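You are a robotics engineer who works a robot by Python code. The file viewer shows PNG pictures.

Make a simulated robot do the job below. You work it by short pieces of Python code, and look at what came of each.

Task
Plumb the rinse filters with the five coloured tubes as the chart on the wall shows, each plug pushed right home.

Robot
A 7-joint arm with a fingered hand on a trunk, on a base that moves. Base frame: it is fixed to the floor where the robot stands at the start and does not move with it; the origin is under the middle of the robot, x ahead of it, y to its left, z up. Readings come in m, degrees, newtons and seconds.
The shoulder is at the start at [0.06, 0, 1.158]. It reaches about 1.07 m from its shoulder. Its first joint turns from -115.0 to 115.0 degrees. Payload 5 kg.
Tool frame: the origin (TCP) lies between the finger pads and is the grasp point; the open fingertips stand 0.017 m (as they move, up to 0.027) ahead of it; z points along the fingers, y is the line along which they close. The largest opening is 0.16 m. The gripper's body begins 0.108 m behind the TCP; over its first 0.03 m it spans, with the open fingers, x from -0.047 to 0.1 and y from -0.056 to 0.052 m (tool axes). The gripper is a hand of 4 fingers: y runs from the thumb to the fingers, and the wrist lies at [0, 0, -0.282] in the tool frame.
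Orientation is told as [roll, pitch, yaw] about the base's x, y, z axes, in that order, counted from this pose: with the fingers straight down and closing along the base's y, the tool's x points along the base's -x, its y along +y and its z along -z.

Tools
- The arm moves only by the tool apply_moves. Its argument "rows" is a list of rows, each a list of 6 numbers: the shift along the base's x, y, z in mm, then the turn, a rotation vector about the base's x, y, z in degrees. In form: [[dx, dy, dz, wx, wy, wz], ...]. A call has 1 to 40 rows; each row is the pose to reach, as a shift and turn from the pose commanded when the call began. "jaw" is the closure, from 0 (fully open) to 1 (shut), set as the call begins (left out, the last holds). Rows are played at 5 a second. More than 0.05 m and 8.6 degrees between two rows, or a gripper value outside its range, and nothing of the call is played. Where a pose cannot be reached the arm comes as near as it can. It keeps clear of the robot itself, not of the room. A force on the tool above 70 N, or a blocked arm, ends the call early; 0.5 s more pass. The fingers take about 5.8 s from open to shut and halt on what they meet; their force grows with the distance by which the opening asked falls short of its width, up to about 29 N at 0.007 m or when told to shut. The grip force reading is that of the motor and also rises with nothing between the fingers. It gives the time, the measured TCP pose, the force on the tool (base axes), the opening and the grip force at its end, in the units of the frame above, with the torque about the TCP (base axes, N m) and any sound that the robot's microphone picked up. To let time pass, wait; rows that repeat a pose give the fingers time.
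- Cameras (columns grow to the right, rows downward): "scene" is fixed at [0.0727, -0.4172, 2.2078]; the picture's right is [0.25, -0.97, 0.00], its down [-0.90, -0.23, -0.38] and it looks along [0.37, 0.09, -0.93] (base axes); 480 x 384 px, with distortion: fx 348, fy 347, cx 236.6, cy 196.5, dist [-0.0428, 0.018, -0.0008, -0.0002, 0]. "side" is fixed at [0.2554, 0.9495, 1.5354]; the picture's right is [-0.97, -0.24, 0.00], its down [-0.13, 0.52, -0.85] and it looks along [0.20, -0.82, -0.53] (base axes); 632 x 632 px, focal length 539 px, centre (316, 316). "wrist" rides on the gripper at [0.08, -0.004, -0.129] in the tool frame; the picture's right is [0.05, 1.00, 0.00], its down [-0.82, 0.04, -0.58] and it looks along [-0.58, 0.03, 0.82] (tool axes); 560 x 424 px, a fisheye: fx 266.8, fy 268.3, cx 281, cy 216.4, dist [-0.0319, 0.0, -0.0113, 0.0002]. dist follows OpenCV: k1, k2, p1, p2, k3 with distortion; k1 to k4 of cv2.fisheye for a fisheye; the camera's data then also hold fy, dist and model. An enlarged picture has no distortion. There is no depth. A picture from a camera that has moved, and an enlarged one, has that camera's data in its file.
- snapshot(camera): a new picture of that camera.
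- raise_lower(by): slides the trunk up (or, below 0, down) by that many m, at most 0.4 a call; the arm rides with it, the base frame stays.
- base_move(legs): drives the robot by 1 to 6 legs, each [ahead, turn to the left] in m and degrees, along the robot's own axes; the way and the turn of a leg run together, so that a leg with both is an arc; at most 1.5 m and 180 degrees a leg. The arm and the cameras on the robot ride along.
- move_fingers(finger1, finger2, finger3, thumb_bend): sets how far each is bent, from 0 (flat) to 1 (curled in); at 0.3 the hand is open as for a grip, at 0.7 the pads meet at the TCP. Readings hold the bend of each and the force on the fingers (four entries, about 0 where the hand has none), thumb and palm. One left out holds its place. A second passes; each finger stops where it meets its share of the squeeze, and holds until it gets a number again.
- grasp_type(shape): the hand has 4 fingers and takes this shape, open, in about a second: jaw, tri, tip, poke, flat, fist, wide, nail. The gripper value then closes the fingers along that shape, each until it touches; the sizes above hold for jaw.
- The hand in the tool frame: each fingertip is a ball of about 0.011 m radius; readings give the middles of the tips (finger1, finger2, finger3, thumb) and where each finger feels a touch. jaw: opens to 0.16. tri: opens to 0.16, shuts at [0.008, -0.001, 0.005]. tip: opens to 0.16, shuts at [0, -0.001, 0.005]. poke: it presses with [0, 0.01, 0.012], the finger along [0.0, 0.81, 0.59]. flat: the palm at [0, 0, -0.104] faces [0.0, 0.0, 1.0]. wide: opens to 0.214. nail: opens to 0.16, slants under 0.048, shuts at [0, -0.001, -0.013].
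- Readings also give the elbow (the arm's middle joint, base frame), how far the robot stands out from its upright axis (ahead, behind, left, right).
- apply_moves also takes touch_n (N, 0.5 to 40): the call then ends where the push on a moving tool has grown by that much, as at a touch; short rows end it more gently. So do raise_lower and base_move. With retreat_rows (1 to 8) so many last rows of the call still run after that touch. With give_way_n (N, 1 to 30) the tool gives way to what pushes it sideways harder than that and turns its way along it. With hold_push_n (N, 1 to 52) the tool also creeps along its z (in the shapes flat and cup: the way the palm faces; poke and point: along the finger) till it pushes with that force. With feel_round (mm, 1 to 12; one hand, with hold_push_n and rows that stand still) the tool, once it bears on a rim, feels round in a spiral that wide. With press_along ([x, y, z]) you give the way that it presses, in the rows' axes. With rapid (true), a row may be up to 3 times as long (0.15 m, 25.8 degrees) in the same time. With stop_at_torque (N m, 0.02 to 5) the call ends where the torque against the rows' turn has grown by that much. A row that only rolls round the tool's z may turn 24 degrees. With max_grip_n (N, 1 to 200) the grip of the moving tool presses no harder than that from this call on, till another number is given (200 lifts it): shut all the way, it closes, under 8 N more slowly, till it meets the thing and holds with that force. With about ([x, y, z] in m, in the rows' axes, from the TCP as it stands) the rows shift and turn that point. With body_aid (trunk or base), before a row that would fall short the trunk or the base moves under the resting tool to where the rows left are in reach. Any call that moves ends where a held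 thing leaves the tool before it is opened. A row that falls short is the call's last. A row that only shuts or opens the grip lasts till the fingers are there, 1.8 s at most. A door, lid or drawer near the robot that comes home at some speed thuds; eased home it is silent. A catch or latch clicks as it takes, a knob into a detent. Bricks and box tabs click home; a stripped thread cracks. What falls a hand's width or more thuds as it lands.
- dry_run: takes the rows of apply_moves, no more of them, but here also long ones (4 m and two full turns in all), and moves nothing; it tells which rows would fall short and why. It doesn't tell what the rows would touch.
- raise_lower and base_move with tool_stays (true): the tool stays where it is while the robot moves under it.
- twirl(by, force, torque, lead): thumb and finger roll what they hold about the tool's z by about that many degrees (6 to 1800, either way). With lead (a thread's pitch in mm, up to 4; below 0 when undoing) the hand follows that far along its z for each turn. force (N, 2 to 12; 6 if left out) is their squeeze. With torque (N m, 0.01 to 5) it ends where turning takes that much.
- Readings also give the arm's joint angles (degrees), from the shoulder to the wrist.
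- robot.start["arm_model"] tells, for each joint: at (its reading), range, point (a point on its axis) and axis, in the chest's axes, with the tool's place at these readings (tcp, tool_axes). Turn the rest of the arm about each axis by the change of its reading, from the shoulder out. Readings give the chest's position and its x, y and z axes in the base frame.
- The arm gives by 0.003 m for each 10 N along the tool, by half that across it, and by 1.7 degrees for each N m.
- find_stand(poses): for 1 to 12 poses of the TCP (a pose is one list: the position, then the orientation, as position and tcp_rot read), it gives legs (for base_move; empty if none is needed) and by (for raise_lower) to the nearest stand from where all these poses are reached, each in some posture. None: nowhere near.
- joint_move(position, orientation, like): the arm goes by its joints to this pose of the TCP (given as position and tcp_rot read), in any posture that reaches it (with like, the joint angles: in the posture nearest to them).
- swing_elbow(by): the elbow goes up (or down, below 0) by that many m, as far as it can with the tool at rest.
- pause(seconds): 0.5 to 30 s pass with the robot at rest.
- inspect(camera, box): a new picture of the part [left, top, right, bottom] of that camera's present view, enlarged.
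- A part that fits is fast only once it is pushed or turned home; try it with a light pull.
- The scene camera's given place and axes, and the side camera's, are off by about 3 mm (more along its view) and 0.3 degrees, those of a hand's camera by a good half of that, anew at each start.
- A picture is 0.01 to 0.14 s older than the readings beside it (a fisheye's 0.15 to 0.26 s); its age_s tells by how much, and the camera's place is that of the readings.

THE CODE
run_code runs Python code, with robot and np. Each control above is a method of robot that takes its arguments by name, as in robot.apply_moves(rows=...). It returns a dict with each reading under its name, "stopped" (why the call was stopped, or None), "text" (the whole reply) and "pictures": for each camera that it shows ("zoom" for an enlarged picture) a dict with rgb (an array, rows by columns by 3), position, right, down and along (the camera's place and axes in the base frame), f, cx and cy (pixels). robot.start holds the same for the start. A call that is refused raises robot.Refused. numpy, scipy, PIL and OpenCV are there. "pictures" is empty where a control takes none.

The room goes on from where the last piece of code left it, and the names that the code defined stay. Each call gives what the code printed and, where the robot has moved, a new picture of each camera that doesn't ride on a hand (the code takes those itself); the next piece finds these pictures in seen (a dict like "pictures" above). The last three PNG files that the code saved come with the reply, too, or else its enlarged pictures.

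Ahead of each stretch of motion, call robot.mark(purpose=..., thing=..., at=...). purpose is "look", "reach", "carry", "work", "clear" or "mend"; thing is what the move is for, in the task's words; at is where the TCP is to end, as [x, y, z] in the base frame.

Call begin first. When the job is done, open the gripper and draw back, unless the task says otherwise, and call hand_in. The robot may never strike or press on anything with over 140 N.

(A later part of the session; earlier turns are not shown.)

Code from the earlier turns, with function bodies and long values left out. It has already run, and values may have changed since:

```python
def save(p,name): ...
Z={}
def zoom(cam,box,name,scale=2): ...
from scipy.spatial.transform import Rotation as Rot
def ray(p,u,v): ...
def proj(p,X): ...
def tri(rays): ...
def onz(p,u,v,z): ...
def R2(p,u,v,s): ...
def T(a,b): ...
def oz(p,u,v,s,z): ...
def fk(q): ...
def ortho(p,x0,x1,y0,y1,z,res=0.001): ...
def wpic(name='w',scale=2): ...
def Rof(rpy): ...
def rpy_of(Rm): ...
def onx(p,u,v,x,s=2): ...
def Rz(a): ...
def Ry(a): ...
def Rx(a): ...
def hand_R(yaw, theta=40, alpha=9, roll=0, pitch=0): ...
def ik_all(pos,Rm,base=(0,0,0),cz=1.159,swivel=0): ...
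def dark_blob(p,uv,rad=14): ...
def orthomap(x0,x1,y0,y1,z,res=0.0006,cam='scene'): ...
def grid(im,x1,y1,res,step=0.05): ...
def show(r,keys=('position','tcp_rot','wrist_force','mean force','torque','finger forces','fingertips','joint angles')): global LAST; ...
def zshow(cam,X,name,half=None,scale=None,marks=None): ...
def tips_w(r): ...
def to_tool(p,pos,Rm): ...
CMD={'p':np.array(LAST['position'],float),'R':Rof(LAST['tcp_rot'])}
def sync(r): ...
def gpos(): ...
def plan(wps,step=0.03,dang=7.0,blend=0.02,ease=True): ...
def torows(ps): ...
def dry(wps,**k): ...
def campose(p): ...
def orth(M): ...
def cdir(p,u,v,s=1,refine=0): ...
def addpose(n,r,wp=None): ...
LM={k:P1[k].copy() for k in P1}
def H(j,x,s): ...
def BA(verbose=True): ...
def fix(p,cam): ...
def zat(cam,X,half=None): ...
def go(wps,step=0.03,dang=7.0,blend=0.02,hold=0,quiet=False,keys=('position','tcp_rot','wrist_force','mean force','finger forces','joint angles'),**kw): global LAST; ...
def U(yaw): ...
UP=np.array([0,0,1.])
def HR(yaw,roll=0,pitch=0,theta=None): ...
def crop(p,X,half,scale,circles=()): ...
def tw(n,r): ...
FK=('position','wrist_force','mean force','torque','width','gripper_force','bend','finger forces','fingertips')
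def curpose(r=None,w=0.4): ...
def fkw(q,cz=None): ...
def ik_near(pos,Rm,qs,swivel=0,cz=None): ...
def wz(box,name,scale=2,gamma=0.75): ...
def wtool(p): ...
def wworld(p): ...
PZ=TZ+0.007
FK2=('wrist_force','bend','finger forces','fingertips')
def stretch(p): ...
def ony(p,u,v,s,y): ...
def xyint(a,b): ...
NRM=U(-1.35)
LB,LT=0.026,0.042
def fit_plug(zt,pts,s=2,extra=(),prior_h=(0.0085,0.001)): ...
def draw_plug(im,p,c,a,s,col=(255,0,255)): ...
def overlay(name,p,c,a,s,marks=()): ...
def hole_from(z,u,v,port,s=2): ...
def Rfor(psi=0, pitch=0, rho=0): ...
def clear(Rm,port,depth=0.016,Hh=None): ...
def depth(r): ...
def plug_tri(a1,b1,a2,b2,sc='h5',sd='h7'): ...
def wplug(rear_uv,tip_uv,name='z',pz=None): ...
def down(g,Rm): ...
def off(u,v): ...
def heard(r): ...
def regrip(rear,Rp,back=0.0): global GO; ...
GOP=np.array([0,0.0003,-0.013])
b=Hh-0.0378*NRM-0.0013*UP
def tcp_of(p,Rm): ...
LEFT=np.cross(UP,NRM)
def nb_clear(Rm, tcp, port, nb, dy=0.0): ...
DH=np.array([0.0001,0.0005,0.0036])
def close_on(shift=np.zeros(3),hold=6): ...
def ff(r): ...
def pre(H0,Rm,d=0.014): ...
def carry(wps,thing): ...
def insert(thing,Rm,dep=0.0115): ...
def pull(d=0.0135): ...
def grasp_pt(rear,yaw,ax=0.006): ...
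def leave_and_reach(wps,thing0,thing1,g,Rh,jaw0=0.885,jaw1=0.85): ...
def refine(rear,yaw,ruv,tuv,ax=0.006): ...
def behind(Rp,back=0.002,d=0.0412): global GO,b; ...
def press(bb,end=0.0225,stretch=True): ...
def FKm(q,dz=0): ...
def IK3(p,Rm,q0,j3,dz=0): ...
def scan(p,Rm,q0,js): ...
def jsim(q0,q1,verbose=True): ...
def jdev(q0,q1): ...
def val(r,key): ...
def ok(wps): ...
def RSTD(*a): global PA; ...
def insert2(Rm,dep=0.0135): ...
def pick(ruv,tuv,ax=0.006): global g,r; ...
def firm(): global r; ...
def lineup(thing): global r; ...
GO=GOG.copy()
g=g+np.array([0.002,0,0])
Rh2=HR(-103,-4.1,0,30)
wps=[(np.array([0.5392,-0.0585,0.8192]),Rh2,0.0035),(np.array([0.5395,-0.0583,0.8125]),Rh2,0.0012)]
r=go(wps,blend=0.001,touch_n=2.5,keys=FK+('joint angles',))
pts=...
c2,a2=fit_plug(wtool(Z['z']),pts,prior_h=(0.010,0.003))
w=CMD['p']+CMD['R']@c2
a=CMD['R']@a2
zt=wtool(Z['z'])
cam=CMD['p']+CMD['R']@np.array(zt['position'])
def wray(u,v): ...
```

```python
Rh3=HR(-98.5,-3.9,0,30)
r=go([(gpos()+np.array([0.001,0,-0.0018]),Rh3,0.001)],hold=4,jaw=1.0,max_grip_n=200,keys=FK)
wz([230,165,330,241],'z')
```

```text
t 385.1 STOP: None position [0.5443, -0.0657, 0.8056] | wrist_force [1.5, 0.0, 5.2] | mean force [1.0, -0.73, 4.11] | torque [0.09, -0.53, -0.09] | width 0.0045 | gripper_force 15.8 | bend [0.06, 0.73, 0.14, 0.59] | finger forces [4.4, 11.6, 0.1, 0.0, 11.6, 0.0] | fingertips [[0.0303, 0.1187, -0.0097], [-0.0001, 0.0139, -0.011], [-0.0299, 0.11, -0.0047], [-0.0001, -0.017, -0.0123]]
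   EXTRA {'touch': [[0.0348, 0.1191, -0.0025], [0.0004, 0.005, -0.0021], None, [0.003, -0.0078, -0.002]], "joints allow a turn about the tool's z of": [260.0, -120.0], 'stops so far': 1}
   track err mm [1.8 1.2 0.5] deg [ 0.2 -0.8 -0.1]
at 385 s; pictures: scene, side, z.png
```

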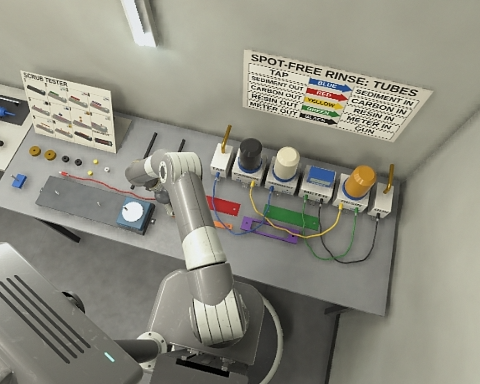

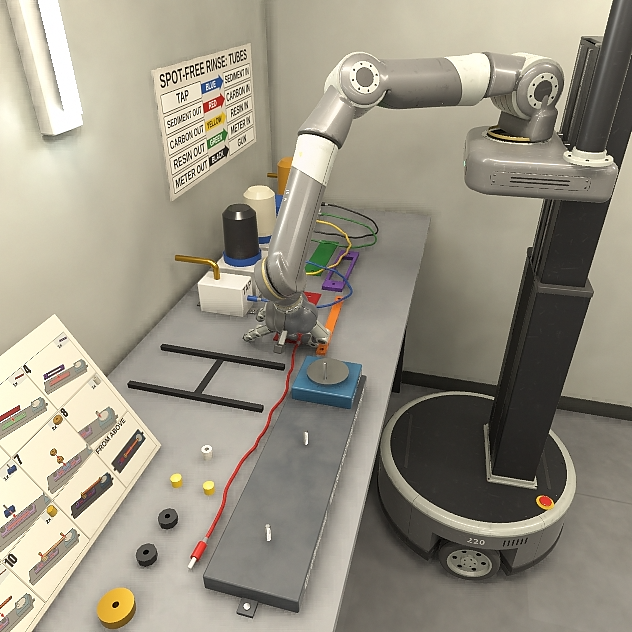

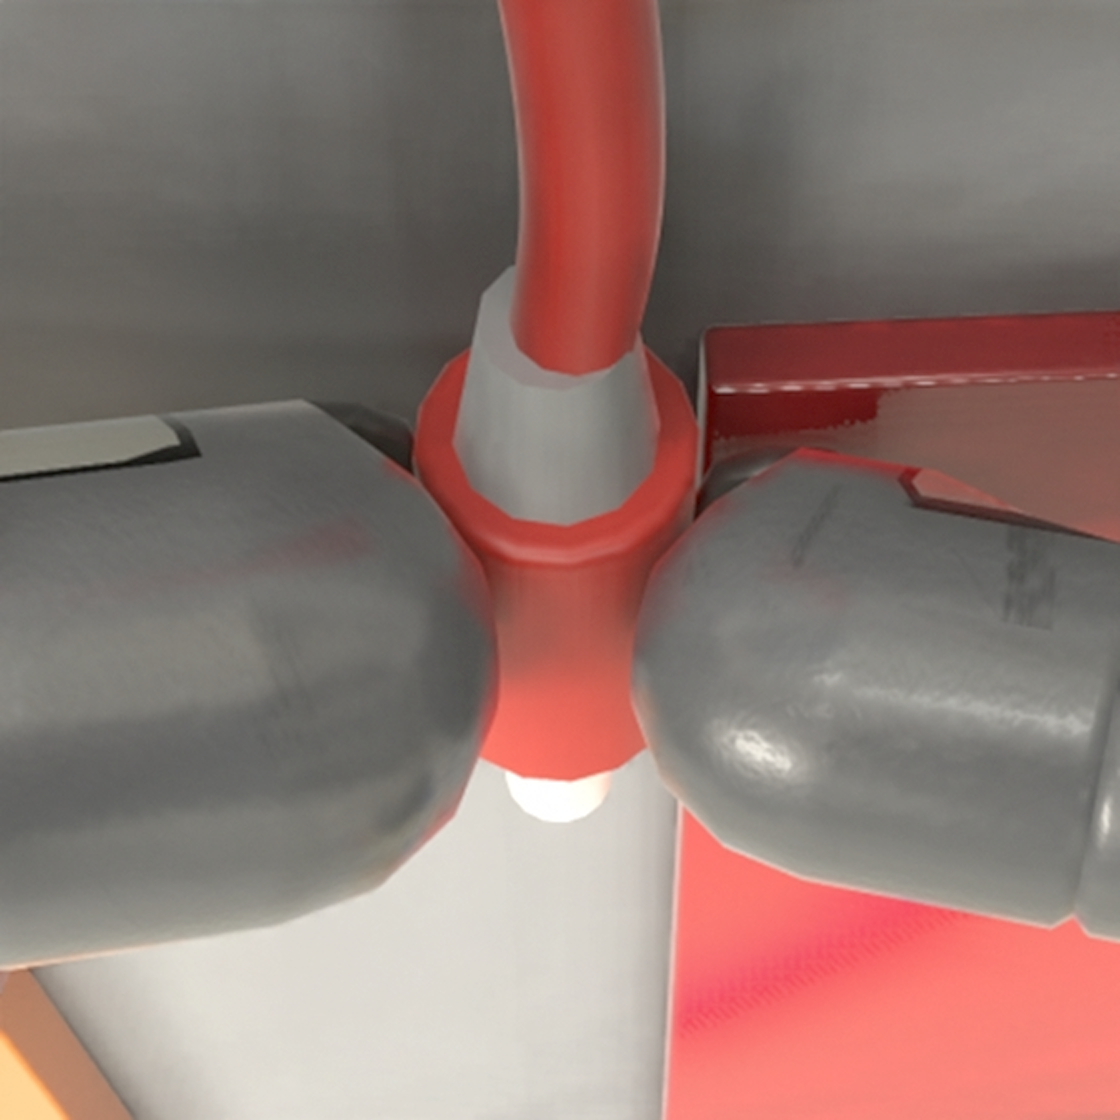

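```python
firm()
pts={'rear':[(413,455),(417,412),(443,368),(470,347),(645,346),(678,380),(696,420),(697,470),(555,565),(500,557),(610,555)],'front':[(480,757),(510,772),(550,780),(595,775),(630,762),(645,750)],'pin':[(506,780),(518,806),(540,819),(565,822),(590,812),(607,792)]}
PC,PA=fit_plug(wtool(Z['z']),pts); print(PC,PA)
port='SO'; H0=LM[port]+DH
for a in [(2.5,2.5,12),(2.5,2.5,14),(3.5,2.5,10)]:
    Rn=Rfor(*a); print(a); clear(Rn,port,0.011,H0)
    for nb in ['MI','SI']: print('  ',nb,nb_clear(Rn,H0+0.012*NRM-Rn@(PC+LT*PA),'SO',nb,0.004), nb_clear(Rn,H0-0.031*NRM-0.0013*UP-Rn@GOP,'SO',nb,0.004))
```

```text
t 386.0 STOP: None gripper_force 23.3 | finger forces [4.5, 17.0, 0.1, 0.0, 17.0, 0.1] | bend [0.07, 0.73, 0.2, 0.59]
   EXTRA {'touch': [[0.0345, 0.1183, -0.0032], [-0.0005, 0.0064, -0.0016], None, [0.0031, -0.0086, -0.0016]], "joints allow a turn about the tool's z of": [260.0, -120.0], 'stops so far': 1}
t 386.9 STOP: None gripper_force 28.9 | finger forces [4.5, 23.1, 0.0, 0.0, 23.2, 0.0] | bend [0.07, 0.73, 0.25, 0.59]
   EXTRA {'touch': [[0.0348, 0.1177, -0.0026], [0.0004, 0.0055, -0.0009], None, [0.0034, -0.0082, -0.0009]], "joints allow a turn about the tool's z of": [260.0, -120.0], 'stops so far': 1}
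plug rear fwd,left,up mm / yaw,pitch [-4.4  0.5 -9.9  2.5  6.6] +- [0.5 0.1 0.2 0.1 0.2] rms 0.73
[ 0.0093 -0.0025 -0.0064] [-0.8705  0.0441  0.4902]
(2.5, 2.5, 12)
f3nail gap -4.6 y -0.350 z 0.898 | f3tip gap -7.1 y -0.360 z 0.895 | f3dip gap 0.0 y -0.379 z 0.903 | thumb gap 14.3 y -0.497 z 0.847 | thnail gap 14.7 y -0.488 z 0.843 | f2nail gap 15.7 y -0.473 z 0.846 | thdip gap 16.2 y -0.519 z 0.847 | thpip gap 31.7 y -0.552 z 0.870 | block gap 19.4 y -0.503 z 0.964 | wrist gap 166.3 y -0.524 z 1.076
   MI {'thumb': (11.8, 11.9)} {'thumb': (12.5, 8.2)}
   SI {} {}
(2.5, 2.5, 14)
f3nail gap -4.5 y -0.352 z 0.903 | f3tip gap -7.0 y -0.362 z 0.899 | f3dip gap 0.1 y -0.381 z 0.907 | thumb gap 14.3 y -0.497 z 0.847 | thnail gap 14.7 y -0.488 z 0.843 | f2nail gap 15.7 y -0.473 z 0.846 | thdip gap 16.2 y -0.519 z 0.845 | thpip gap 31.6 y -0.553 z 0.868 | block gap 19.2 y -0.507 z 0.963 | wrist gap 165.8 y -0.533 z 1.074
   MI {'thumb': (10.3, 9.8)} {'thumb': (11.8, 6.7)}
   SI {} {}
(3.5, 2.5, 10)
f3nail gap -2.4 y -0.347 z 0.894 | f3tip gap -5.1 y -0.358 z 0.891 | f3dip gap 1.7 y -0.377 z 0.900 | thumb gap 14.0 y -0.497 z 0.848 | thnail gap 14.5 y -0.488 z 0.844 | f2nail gap 15.7 y -0.473 z 0.846 | thdip gap 15.6 y -0.519 z 0.848 | thpip gap 30.6 y -0.551 z 0.873 | block gap 19.3 y -0.498 z 0.965 | wrist gap 165.9 y -0.518 z 1.077
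   MI {} {'thumb': (12.4, 9.0)}
   SI {} {}
at 387 s; pictures: scene, side
```

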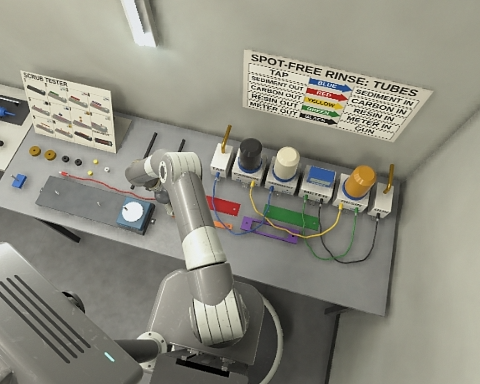

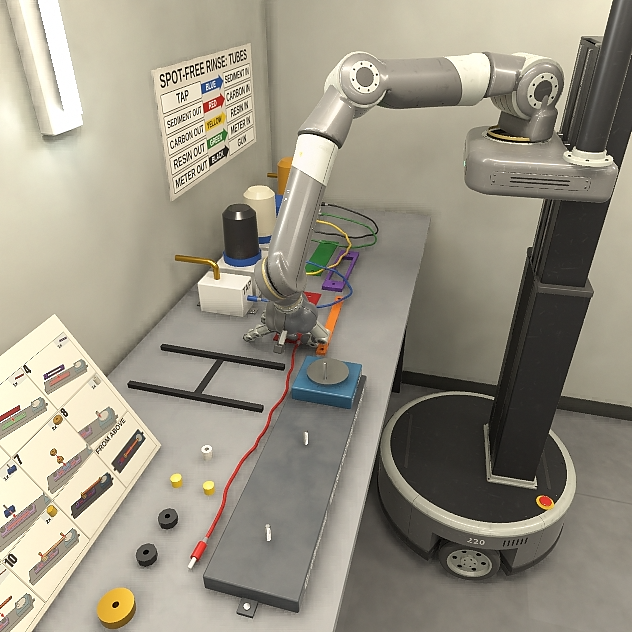

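```python
ANG=(2,2,15); Rm=Rfor(*ANG); tgt=pre(H0,Rm,0.015)
cw=[(gpos()+0.015*UP,None,0.008),(np.array([0.527,-0.11,0.88]),HR(-97,0,2,30),0.028),(np.array([0.52,-0.29,0.915]),HR(-92,0,2,30),0.03),(np.array([0.525,-0.44,0.92]),HR(-76,0,2,30),0.03),(np.array([0.57,-0.492,0.91]),HR(-40,3,3,30),0.028),(tgt-0.028*NRM+0.026*UP-0.004*LEFT,Rm,0.028),(tgt,Rm,0.014)]
if ok(cw):
    robot.mark(purpose='carry',thing="red tube's right plug to SEDIMENT OUT",at=tcp_of(tgt,Rm))
    r=robot.move_fingers(finger1=0.0,finger3=0.0); show(r,FK2)
    if ff(r)[1]>15:
        r=go(cw[:3],keys=FK+('joint angles',))
        wz([230,165,330,241],'z'); zshow('side',np.array([0.53,0.16,0.81]),'h7',half=70); zshow('scene',np.array([0.53,0.18,0.81]),'h5',half=50)
```

```text
every row is in reach
t 387.8 STOP: None wrist_force [2.0, 0.9, 3.8] | bend [0.01, 0.73, 0.02, 0.59] | finger forces [0.2, 25.6, 0.1, 0.0, 23.1, 0.0] | fingertips [[0.0307, 0.1242, -0.0138], [-0.0001, 0.0139, -0.011], [-0.0303, 0.1247, -0.0156], [-0.0003, -0.0162, -0.0135]]
   EXTRA {'touch': [None, [0.0003, 0.0065, -0.002], None, [0.0033, -0.0078, -0.0004]], 'stops so far': 1}
t 390.6 STOP: None position [0.5247, -0.2977, 0.9055] | wrist_force [0.2, 0.0, -0.2] | torque [0.01, 0.0, 0.03] | width 0.1298 | gripper_force 23.7 | bend [0.0, 0.73, 0.01, 0.59] | finger forces [0.0, 23.5, 0.0, 0.1, 23.5, 0.1] | fingertips [[0.0296, 0.1251, -0.0155], [-0.0001, 0.0139, -0.011], [-0.0301, 0.1262, -0.0159], [-0.0003, -0.0162, -0.0135]] | joint angles [-9.3, 57.9, 20.2, 117.0, 117.9, -59.5, -67.6]
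   EXTRA {'touch': [None, [-0.0003, 0.006, -0.0012], None, [0.0032, -0.0075, -0.0011]], "joints allow a turn about the tool's z of": [280.0, -120.0], 'stops so far': 1}
   track err mm [ 1.2 -1.2  0.8] deg [-0.1  0.4  0.3]
at 391 s; pictures: scene, side, z.png, h7.png, h5.png
```

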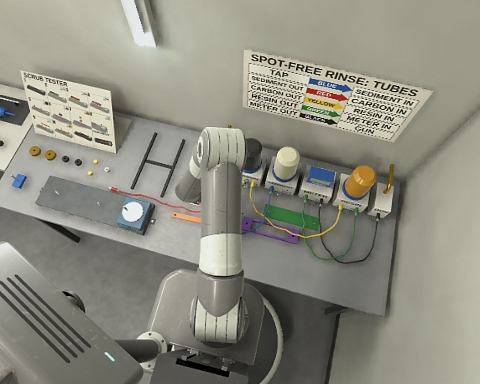

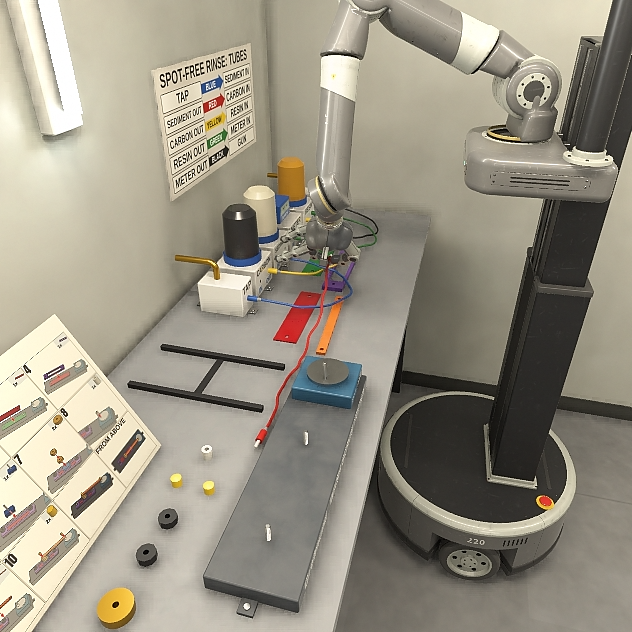

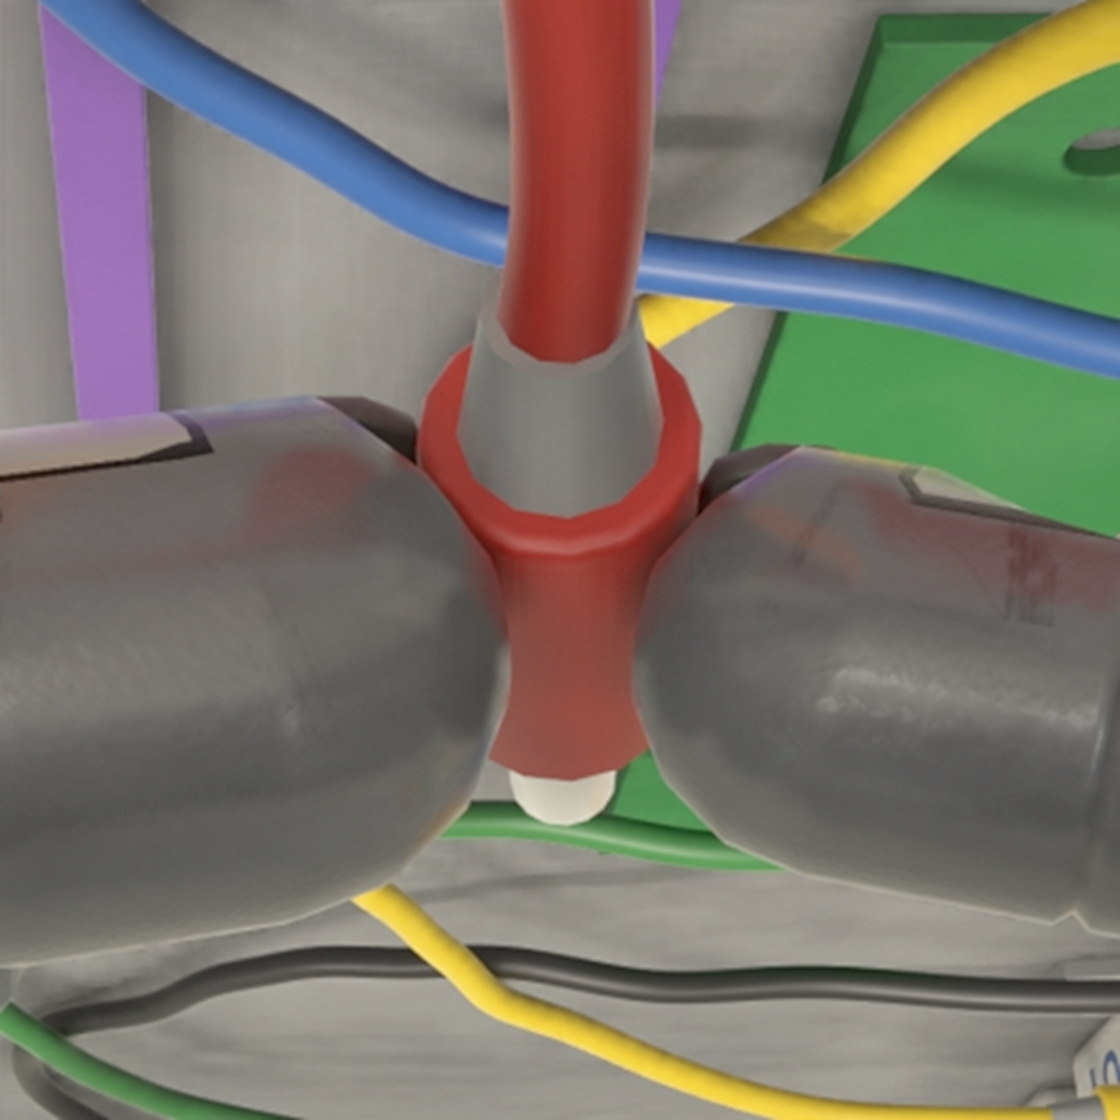

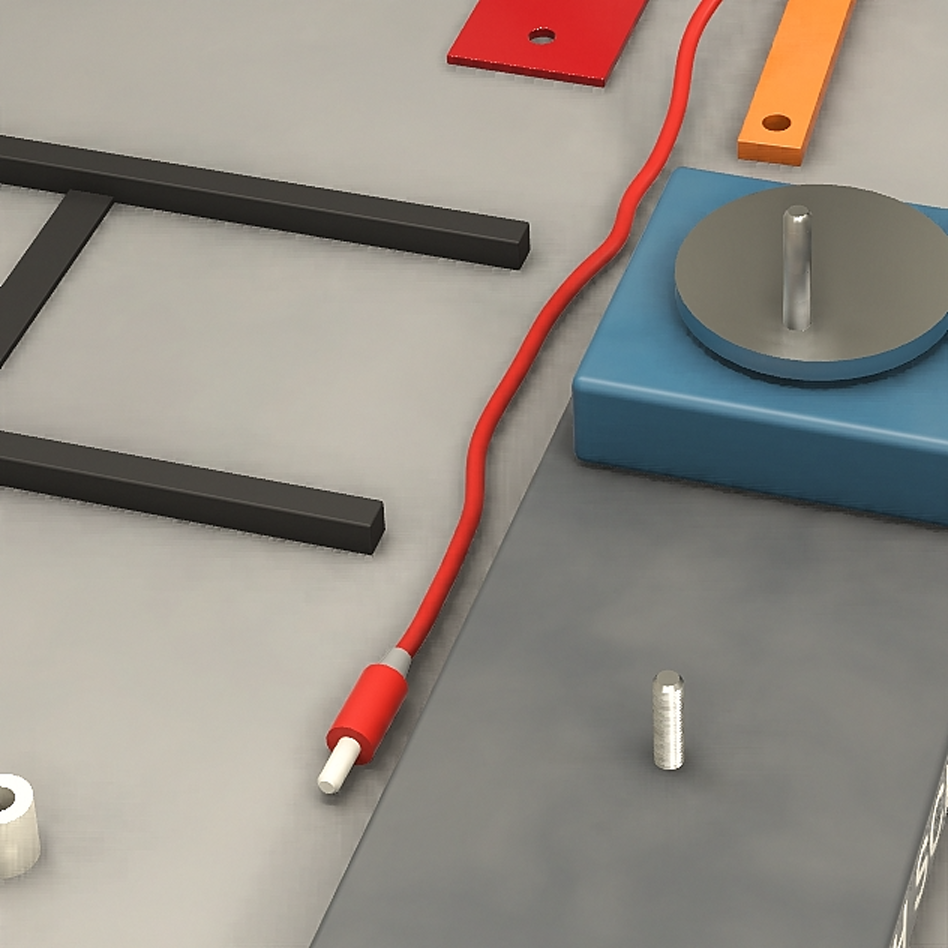

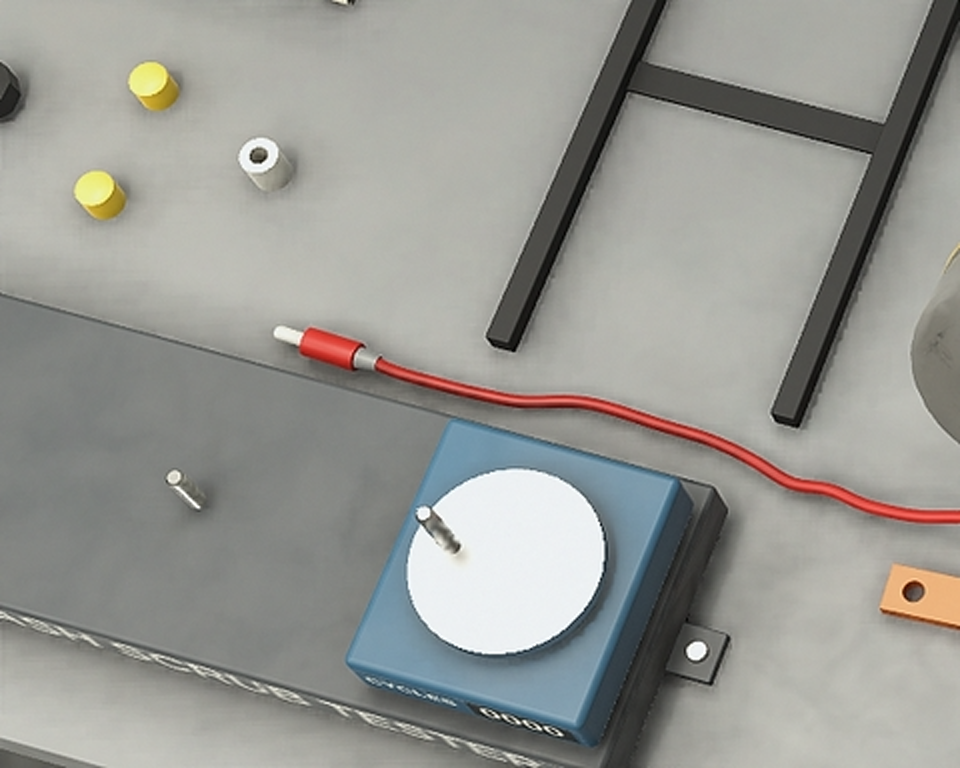

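```python
cw[3]=(np.array([0.53,-0.445,0.92]),cw[3][1],0.03); cw[4]=(np.array([0.573,-0.498,0.91]),cw[4][1],0.028)
if ok(cw[3:]):
    r=go(cw[3:],hold=1,keys=FK+('joint angles',))
    curpose()
    wz([230,165,330,241],'z'); wpic('w'); zshow('side',np.array([0.53,-0.02,0.81]),'h7',half=60)
```

```text
every row is in reach
t 395.4 STOP: None position [0.6529, -0.477, 0.8381] | wrist_force [0.0, -0.3, -0.6] | torque [-0.01, 0.0, -0.01] | width 0.1298 | gripper_force 23.5 | bend [0.0, 0.73, 0.01, 0.59] | finger forces [0.0, 23.4, 0.1, 0.0, 23.7, 0.0] | fingertips [[0.0296, 0.1251, -0.0155], [-0.0001, 0.0139, -0.011], [-0.0301, 0.1262, -0.0159], [-0.0003, -0.0162, -0.0135]] | joint angles [40.9, 67.3, 16.3, 111.3, -32.7, -24.5, -75.2]
   EXTRA {'touch': [None, [-0.0002, 0.006, -0.0012], None, [0.0021, -0.0077, -0.0009]], "joints allow a turn about the tool's z of": [300.0, -210.0], 'stops so far': 1}
   track err mm [-1.4 -0.5 -1.2] deg [-0.3  0.1  0.2]
at 397 s; pictures: scene, side, z.png, w.png, h7.png
```

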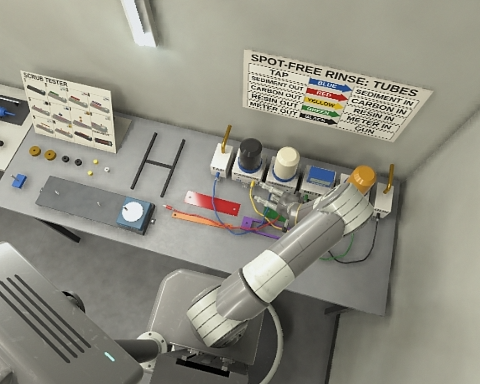

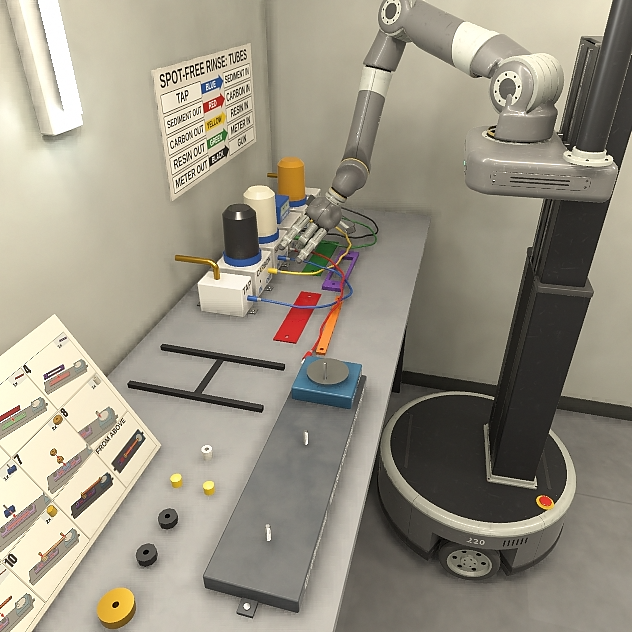

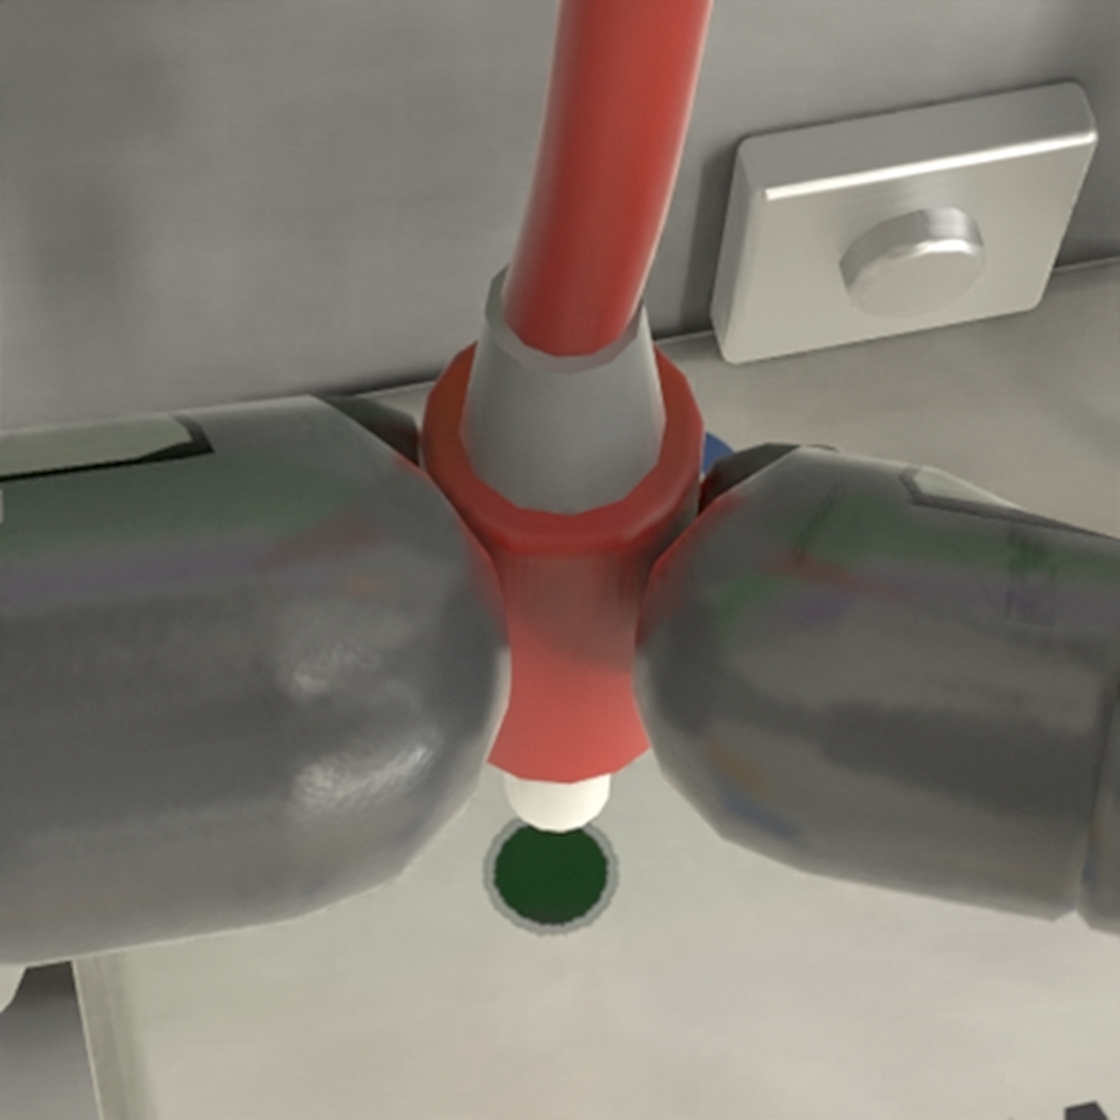

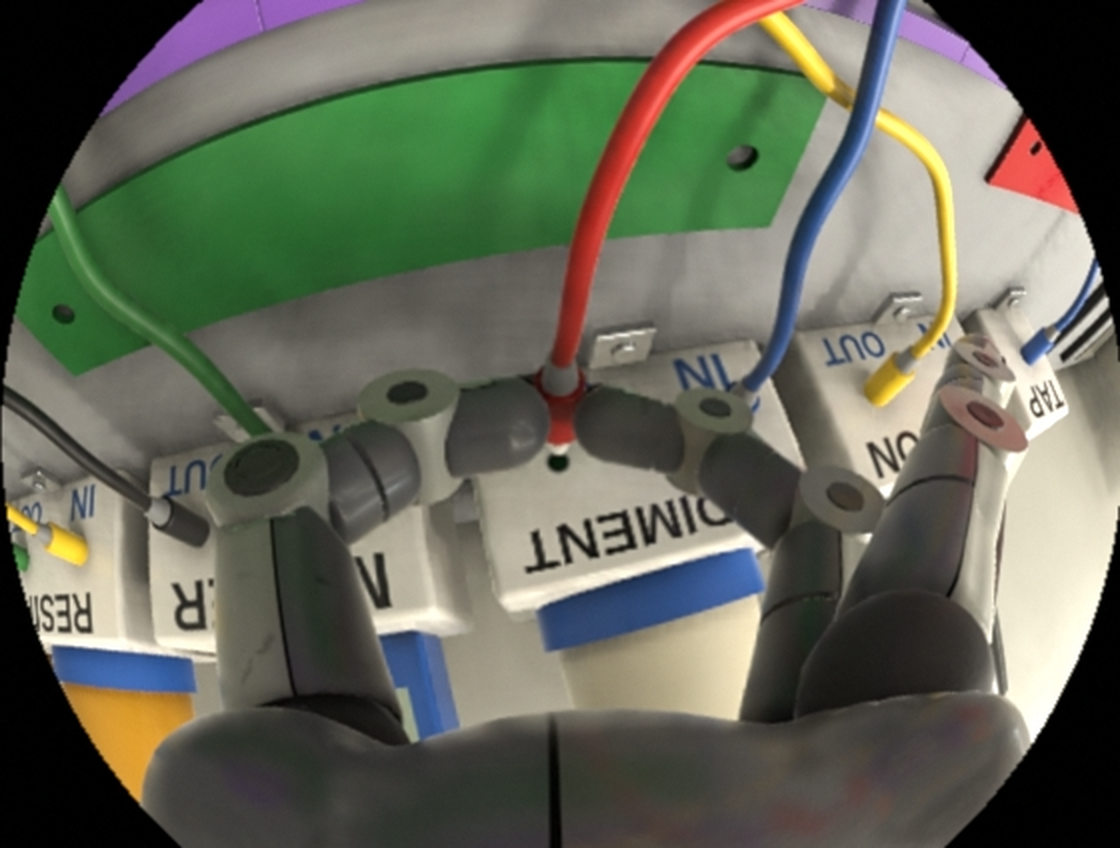

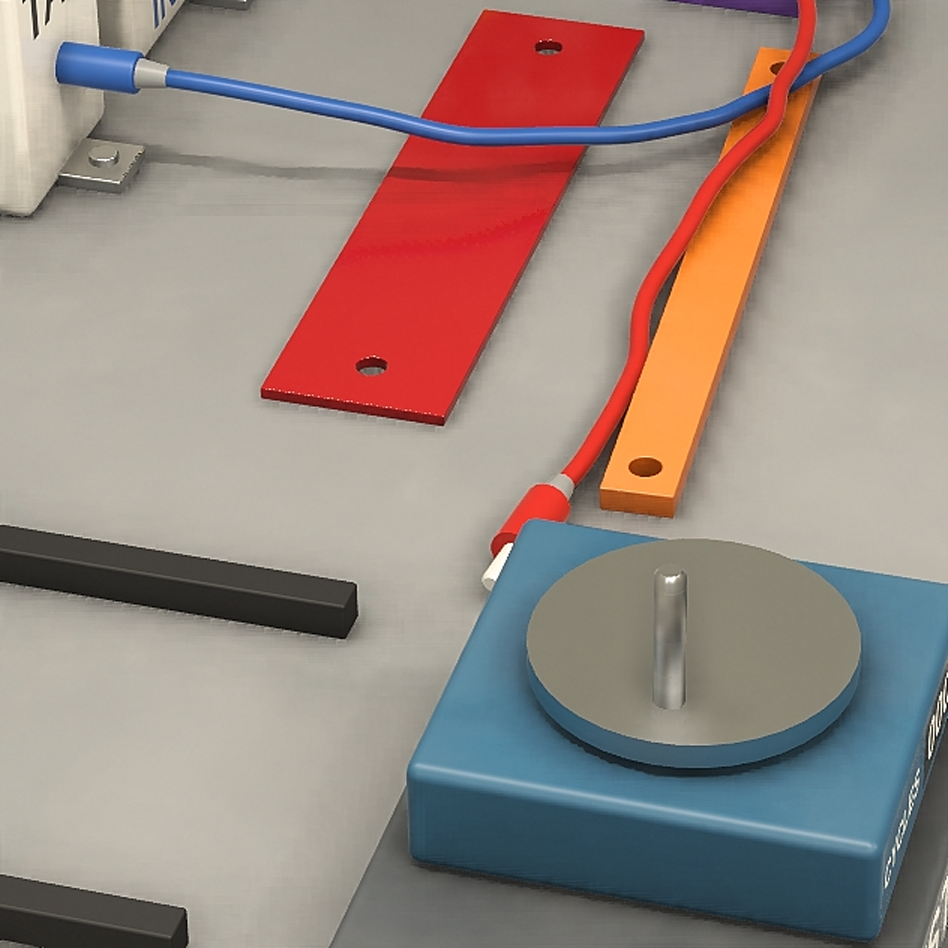

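```python
pts={'rear':[(420,450),(423,410),(443,368),(476,342),(653,342),(683,372),(703,420),(703,465),(565,557),(510,548),(625,547)],'front':[(488,762),(525,778),(570,783),(612,772),(648,750)],'pin':[(505,790),(515,813),(535,827),(560,832),(585,825),(604,806),(609,785)]}
PC,PA=fit_plug(wtool(Z['z']),pts)
GO=PC+LT*PA
Hh=off(552,875)
print(PC,PA,Hh-LM[port]); Rm=Rfor(*ANG); print(np.degrees(Rot.from_matrix(Rm@CMD['R'].T).as_rotvec()))
clear(Rm,port,0.012)
```

```text
plug rear fwd,left,up mm / yaw,pitch [ -4.3   0.8 -10.3   2.    8. ] +- [0.5 0.1 0.2 0.1 0.2] rms 0.49
H2 [ 0.6998 -0.4787  0.8405] hole - tip: fwd,left,up mm [15.4787  0.3848 -0.4295]
[ 0.0095 -0.0022 -0.006 ] [-0.8828  0.0348  0.4685] [0.     0.0004 0.0033]
[0.0116 1.2465 0.8832]
f3nail gap -6.6 y -0.353 z 0.900 | f3tip gap -9.0 y -0.363 z 0.897 | f3dip gap -2.3 y -0.383 z 0.904 | thumb gap 13.0 y -0.498 z 0.843 | thnail gap 13.5 y -0.489 z 0.839 | f2nail gap 14.5 y -0.474 z 0.842 | thdip gap 14.7 y -0.520 z 0.841 | thpip gap 29.2 y -0.554 z 0.864 | block gap 14.2 y -0.510 z 0.959 | wrist gap 157.0 y -0.538 z 1.074
at 397 s; pictures: none, as the robot has not moved
```

```python
r=insert("push red tube's plug home in SEDIMENT OUT",Rm,dep=0.0145)
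if depth(r)>7.5:
    r=behind(RSTD(0.5,-2.5,13),back=0.0025 if not r['stopped'] else 0.0006)
wz([230,165,330,241],'z')
```

```text
t 401.4 STOP: stopped in row 15: the force on the tool changed by as much as was asked; the commanded pose now lies on the row's line, as far along as the tool got position [0.6802, -0.4768, 0.8385] | wrist_force [-1.2, 1.8, 0.2] | torque [0.03, 0.0, -0.02] | finger forces [0.0, 24.1, 0.0, 0.0, 23.2, 0.0]
   EXTRA {'touch': [None, [0.0008, 0.0062, -0.0024], None, [0.0017, -0.0082, -0.0008]], "joints allow a turn about the tool's z of": [350.0, -210.0], 'stops so far': 1, 'stopped in row 15': "the force on the tool changed by as much as was asked; the commanded pose now lies on the row's line, as far along as the tool got"}
   track err mm [0. 0. 0.] deg [0. 0. 0.]
depth 11.0
t 404.3 STOP: None position [0.6661, -0.4768, 0.8293] | wrist_force [-1.0, 0.2, 0.2] | torque [-0.03, 0.02, -0.02] | finger forces [0.0, 0.0, 0.0, 0.0, 0.1, 0.1] | bend [0.01, 0.71, 0.01, 0.56]
   EXTRA {"joints allow a turn about the tool's z of": [290.0, -200.0], 'stops so far': 1}
   track err mm [ 0.7 -0.7  1.5] deg [0.2 0.2 0.1]
at 404 s; pictures: scene, side, z.png
```

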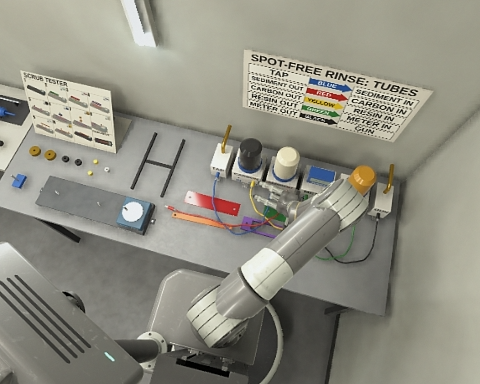

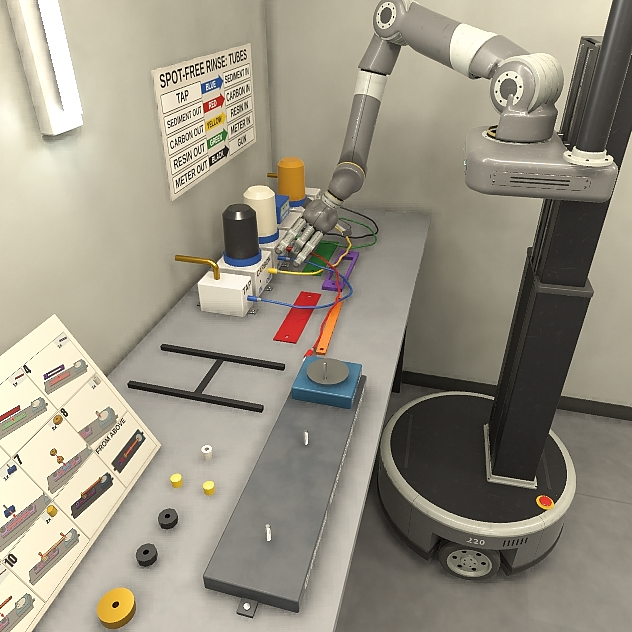

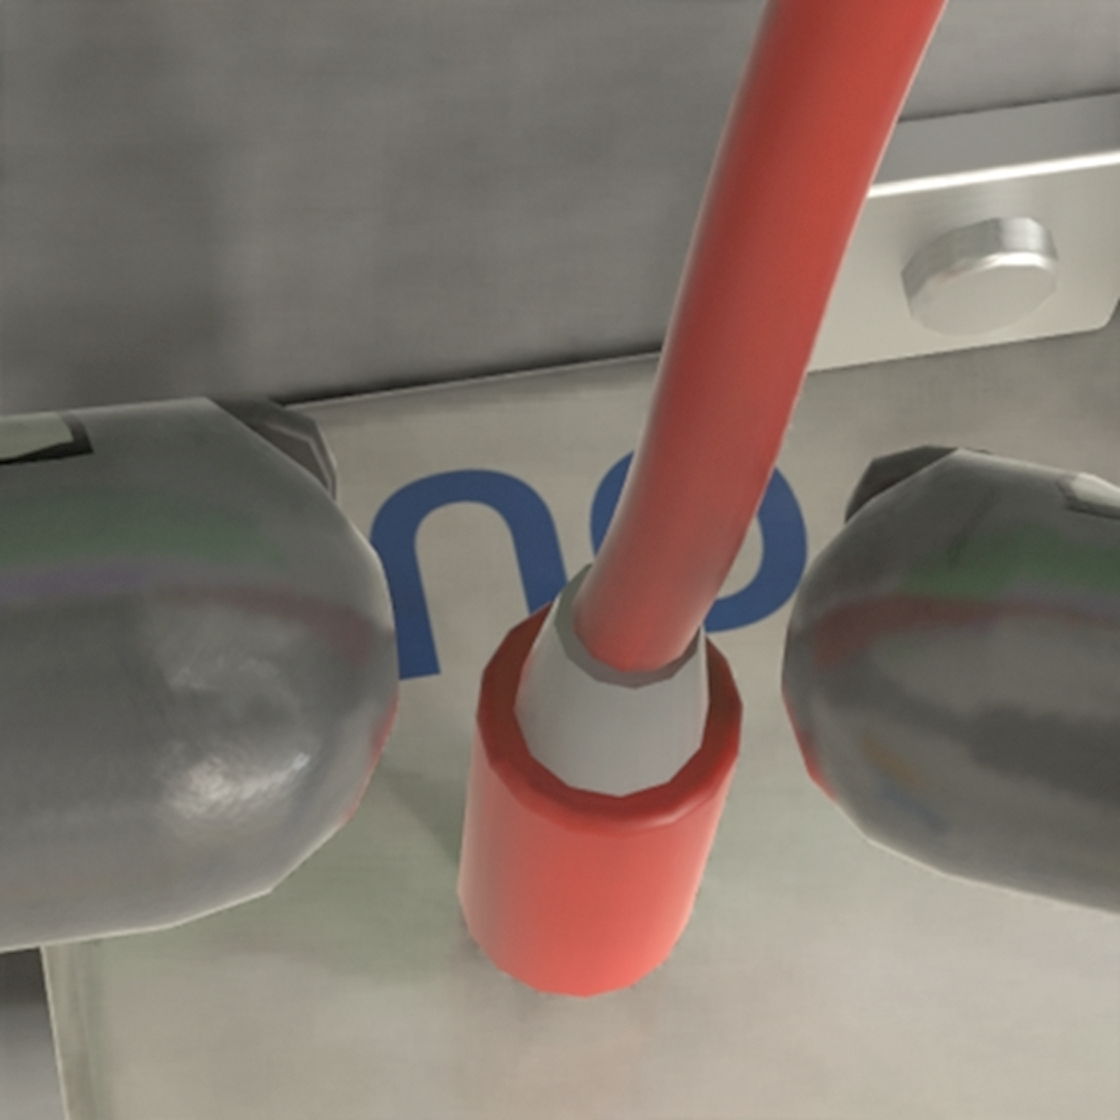

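```python
r=press(b+0.0012*LEFT,end=0.022)
if heard(r): r=pull(0.014)
wz([230,165,330,241],'z')
X=np.array([0.508,-0.015,PZ]); zshow('scene',X,'h5',half=25); zshow('side',X,'h7',half=30)
```

```text
t 405.3 STOP: None position [0.6663, -0.4748, 0.8297] | wrist_force [1.3, 1.3, 0.2] | torque [-0.02, 0.02, -0.03] | finger forces [0.1, 5.6, 0.1, 0.1, 6.1, 0.1] | bend [0.04, 0.74, 0.04, 0.86] | fingertips [[0.0302, 0.1207, -0.0127], [-0.0013, 0.0102, -0.0133], [-0.0296, 0.1214, -0.0119], [-0.0002, -0.0154, -0.0153]]
   EXTRA {'touch': [None, [-0.0016, 0.0033, -0.0111], None, [-0.0027, -0.0048, -0.0101]], "joints allow a turn about the tool's z of": [290.0, -200.0], 'stops so far': 1}
   track err mm [0.6 0.1 1.9] deg [0.2 0.2 0.1]
t 406.4 STOP: None wrist_force [-1.5, 0.1, -0.2] | bend [0.0, 0.74, 0.01, 0.87] | finger forces [0.0, 2.8, 0.1, 0.1, 2.7, 0.1] | fingertips [[0.0297, 0.1258, -0.0157], [0.0004, 0.0114, -0.012], [-0.0298, 0.1254, -0.0166], [0.0006, -0.0157, -0.0138]]
   EXTRA {'touch': [None, [-0.0016, 0.0026, -0.0105], None, [0.0005, -0.0054, -0.0114]], 'stops so far': 1}
t 408.9 STOP: None position [0.6766, -0.476, 0.8289] | wrist_force [-19.5, 1.8, 0.2] | torque [-0.07, -0.19, -0.05] | finger forces [0.1, 11.7, 0.1, 0.0, 7.0, 0.0] | bend [0.0, 0.74, 0.01, 0.87] | fingertips [[0.0297, 0.1258, -0.0157], [0.0, 0.0116, -0.0133], [-0.0298, 0.1254, -0.0166], [0.0001, -0.0148, -0.0148]]
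   EXTRA {'touch': [None, [-0.0036, 0.005, -0.0105], None, [-0.0048, -0.0053, -0.0096]], "joints allow a turn about the tool's z of": [300.0, -200.0], 'heard': 'snap', 'stops so far': 1}
   track err mm [-8.1 -0.7  0.3] deg [ 0.1  0.6 -0.1]
HEARD ['heard: snap']
t 410.2 STOP: None position [0.6724, -0.4763, 0.8304] | wrist_force [2.9, 2.1, 0.5] | torque [-0.02, 0.02, 0.02] | finger forces [0.1, 3.2, 0.0, 0.0, 1.4, 0.1]
   EXTRA {'touch': [None, [-0.0009, 0.0035, -0.0115], None, [-0.0007, -0.0039, -0.0121]], "joints allow a turn about the tool's z of": [290.0, -200.0], 'stops so far': 1}
   track err mm [ 1.7 -1.3  1.8] deg [-0.   0.2  0.1]
HEARD []
at 410 s; pictures: scene, side, z.png, h5.png, h7.png
```

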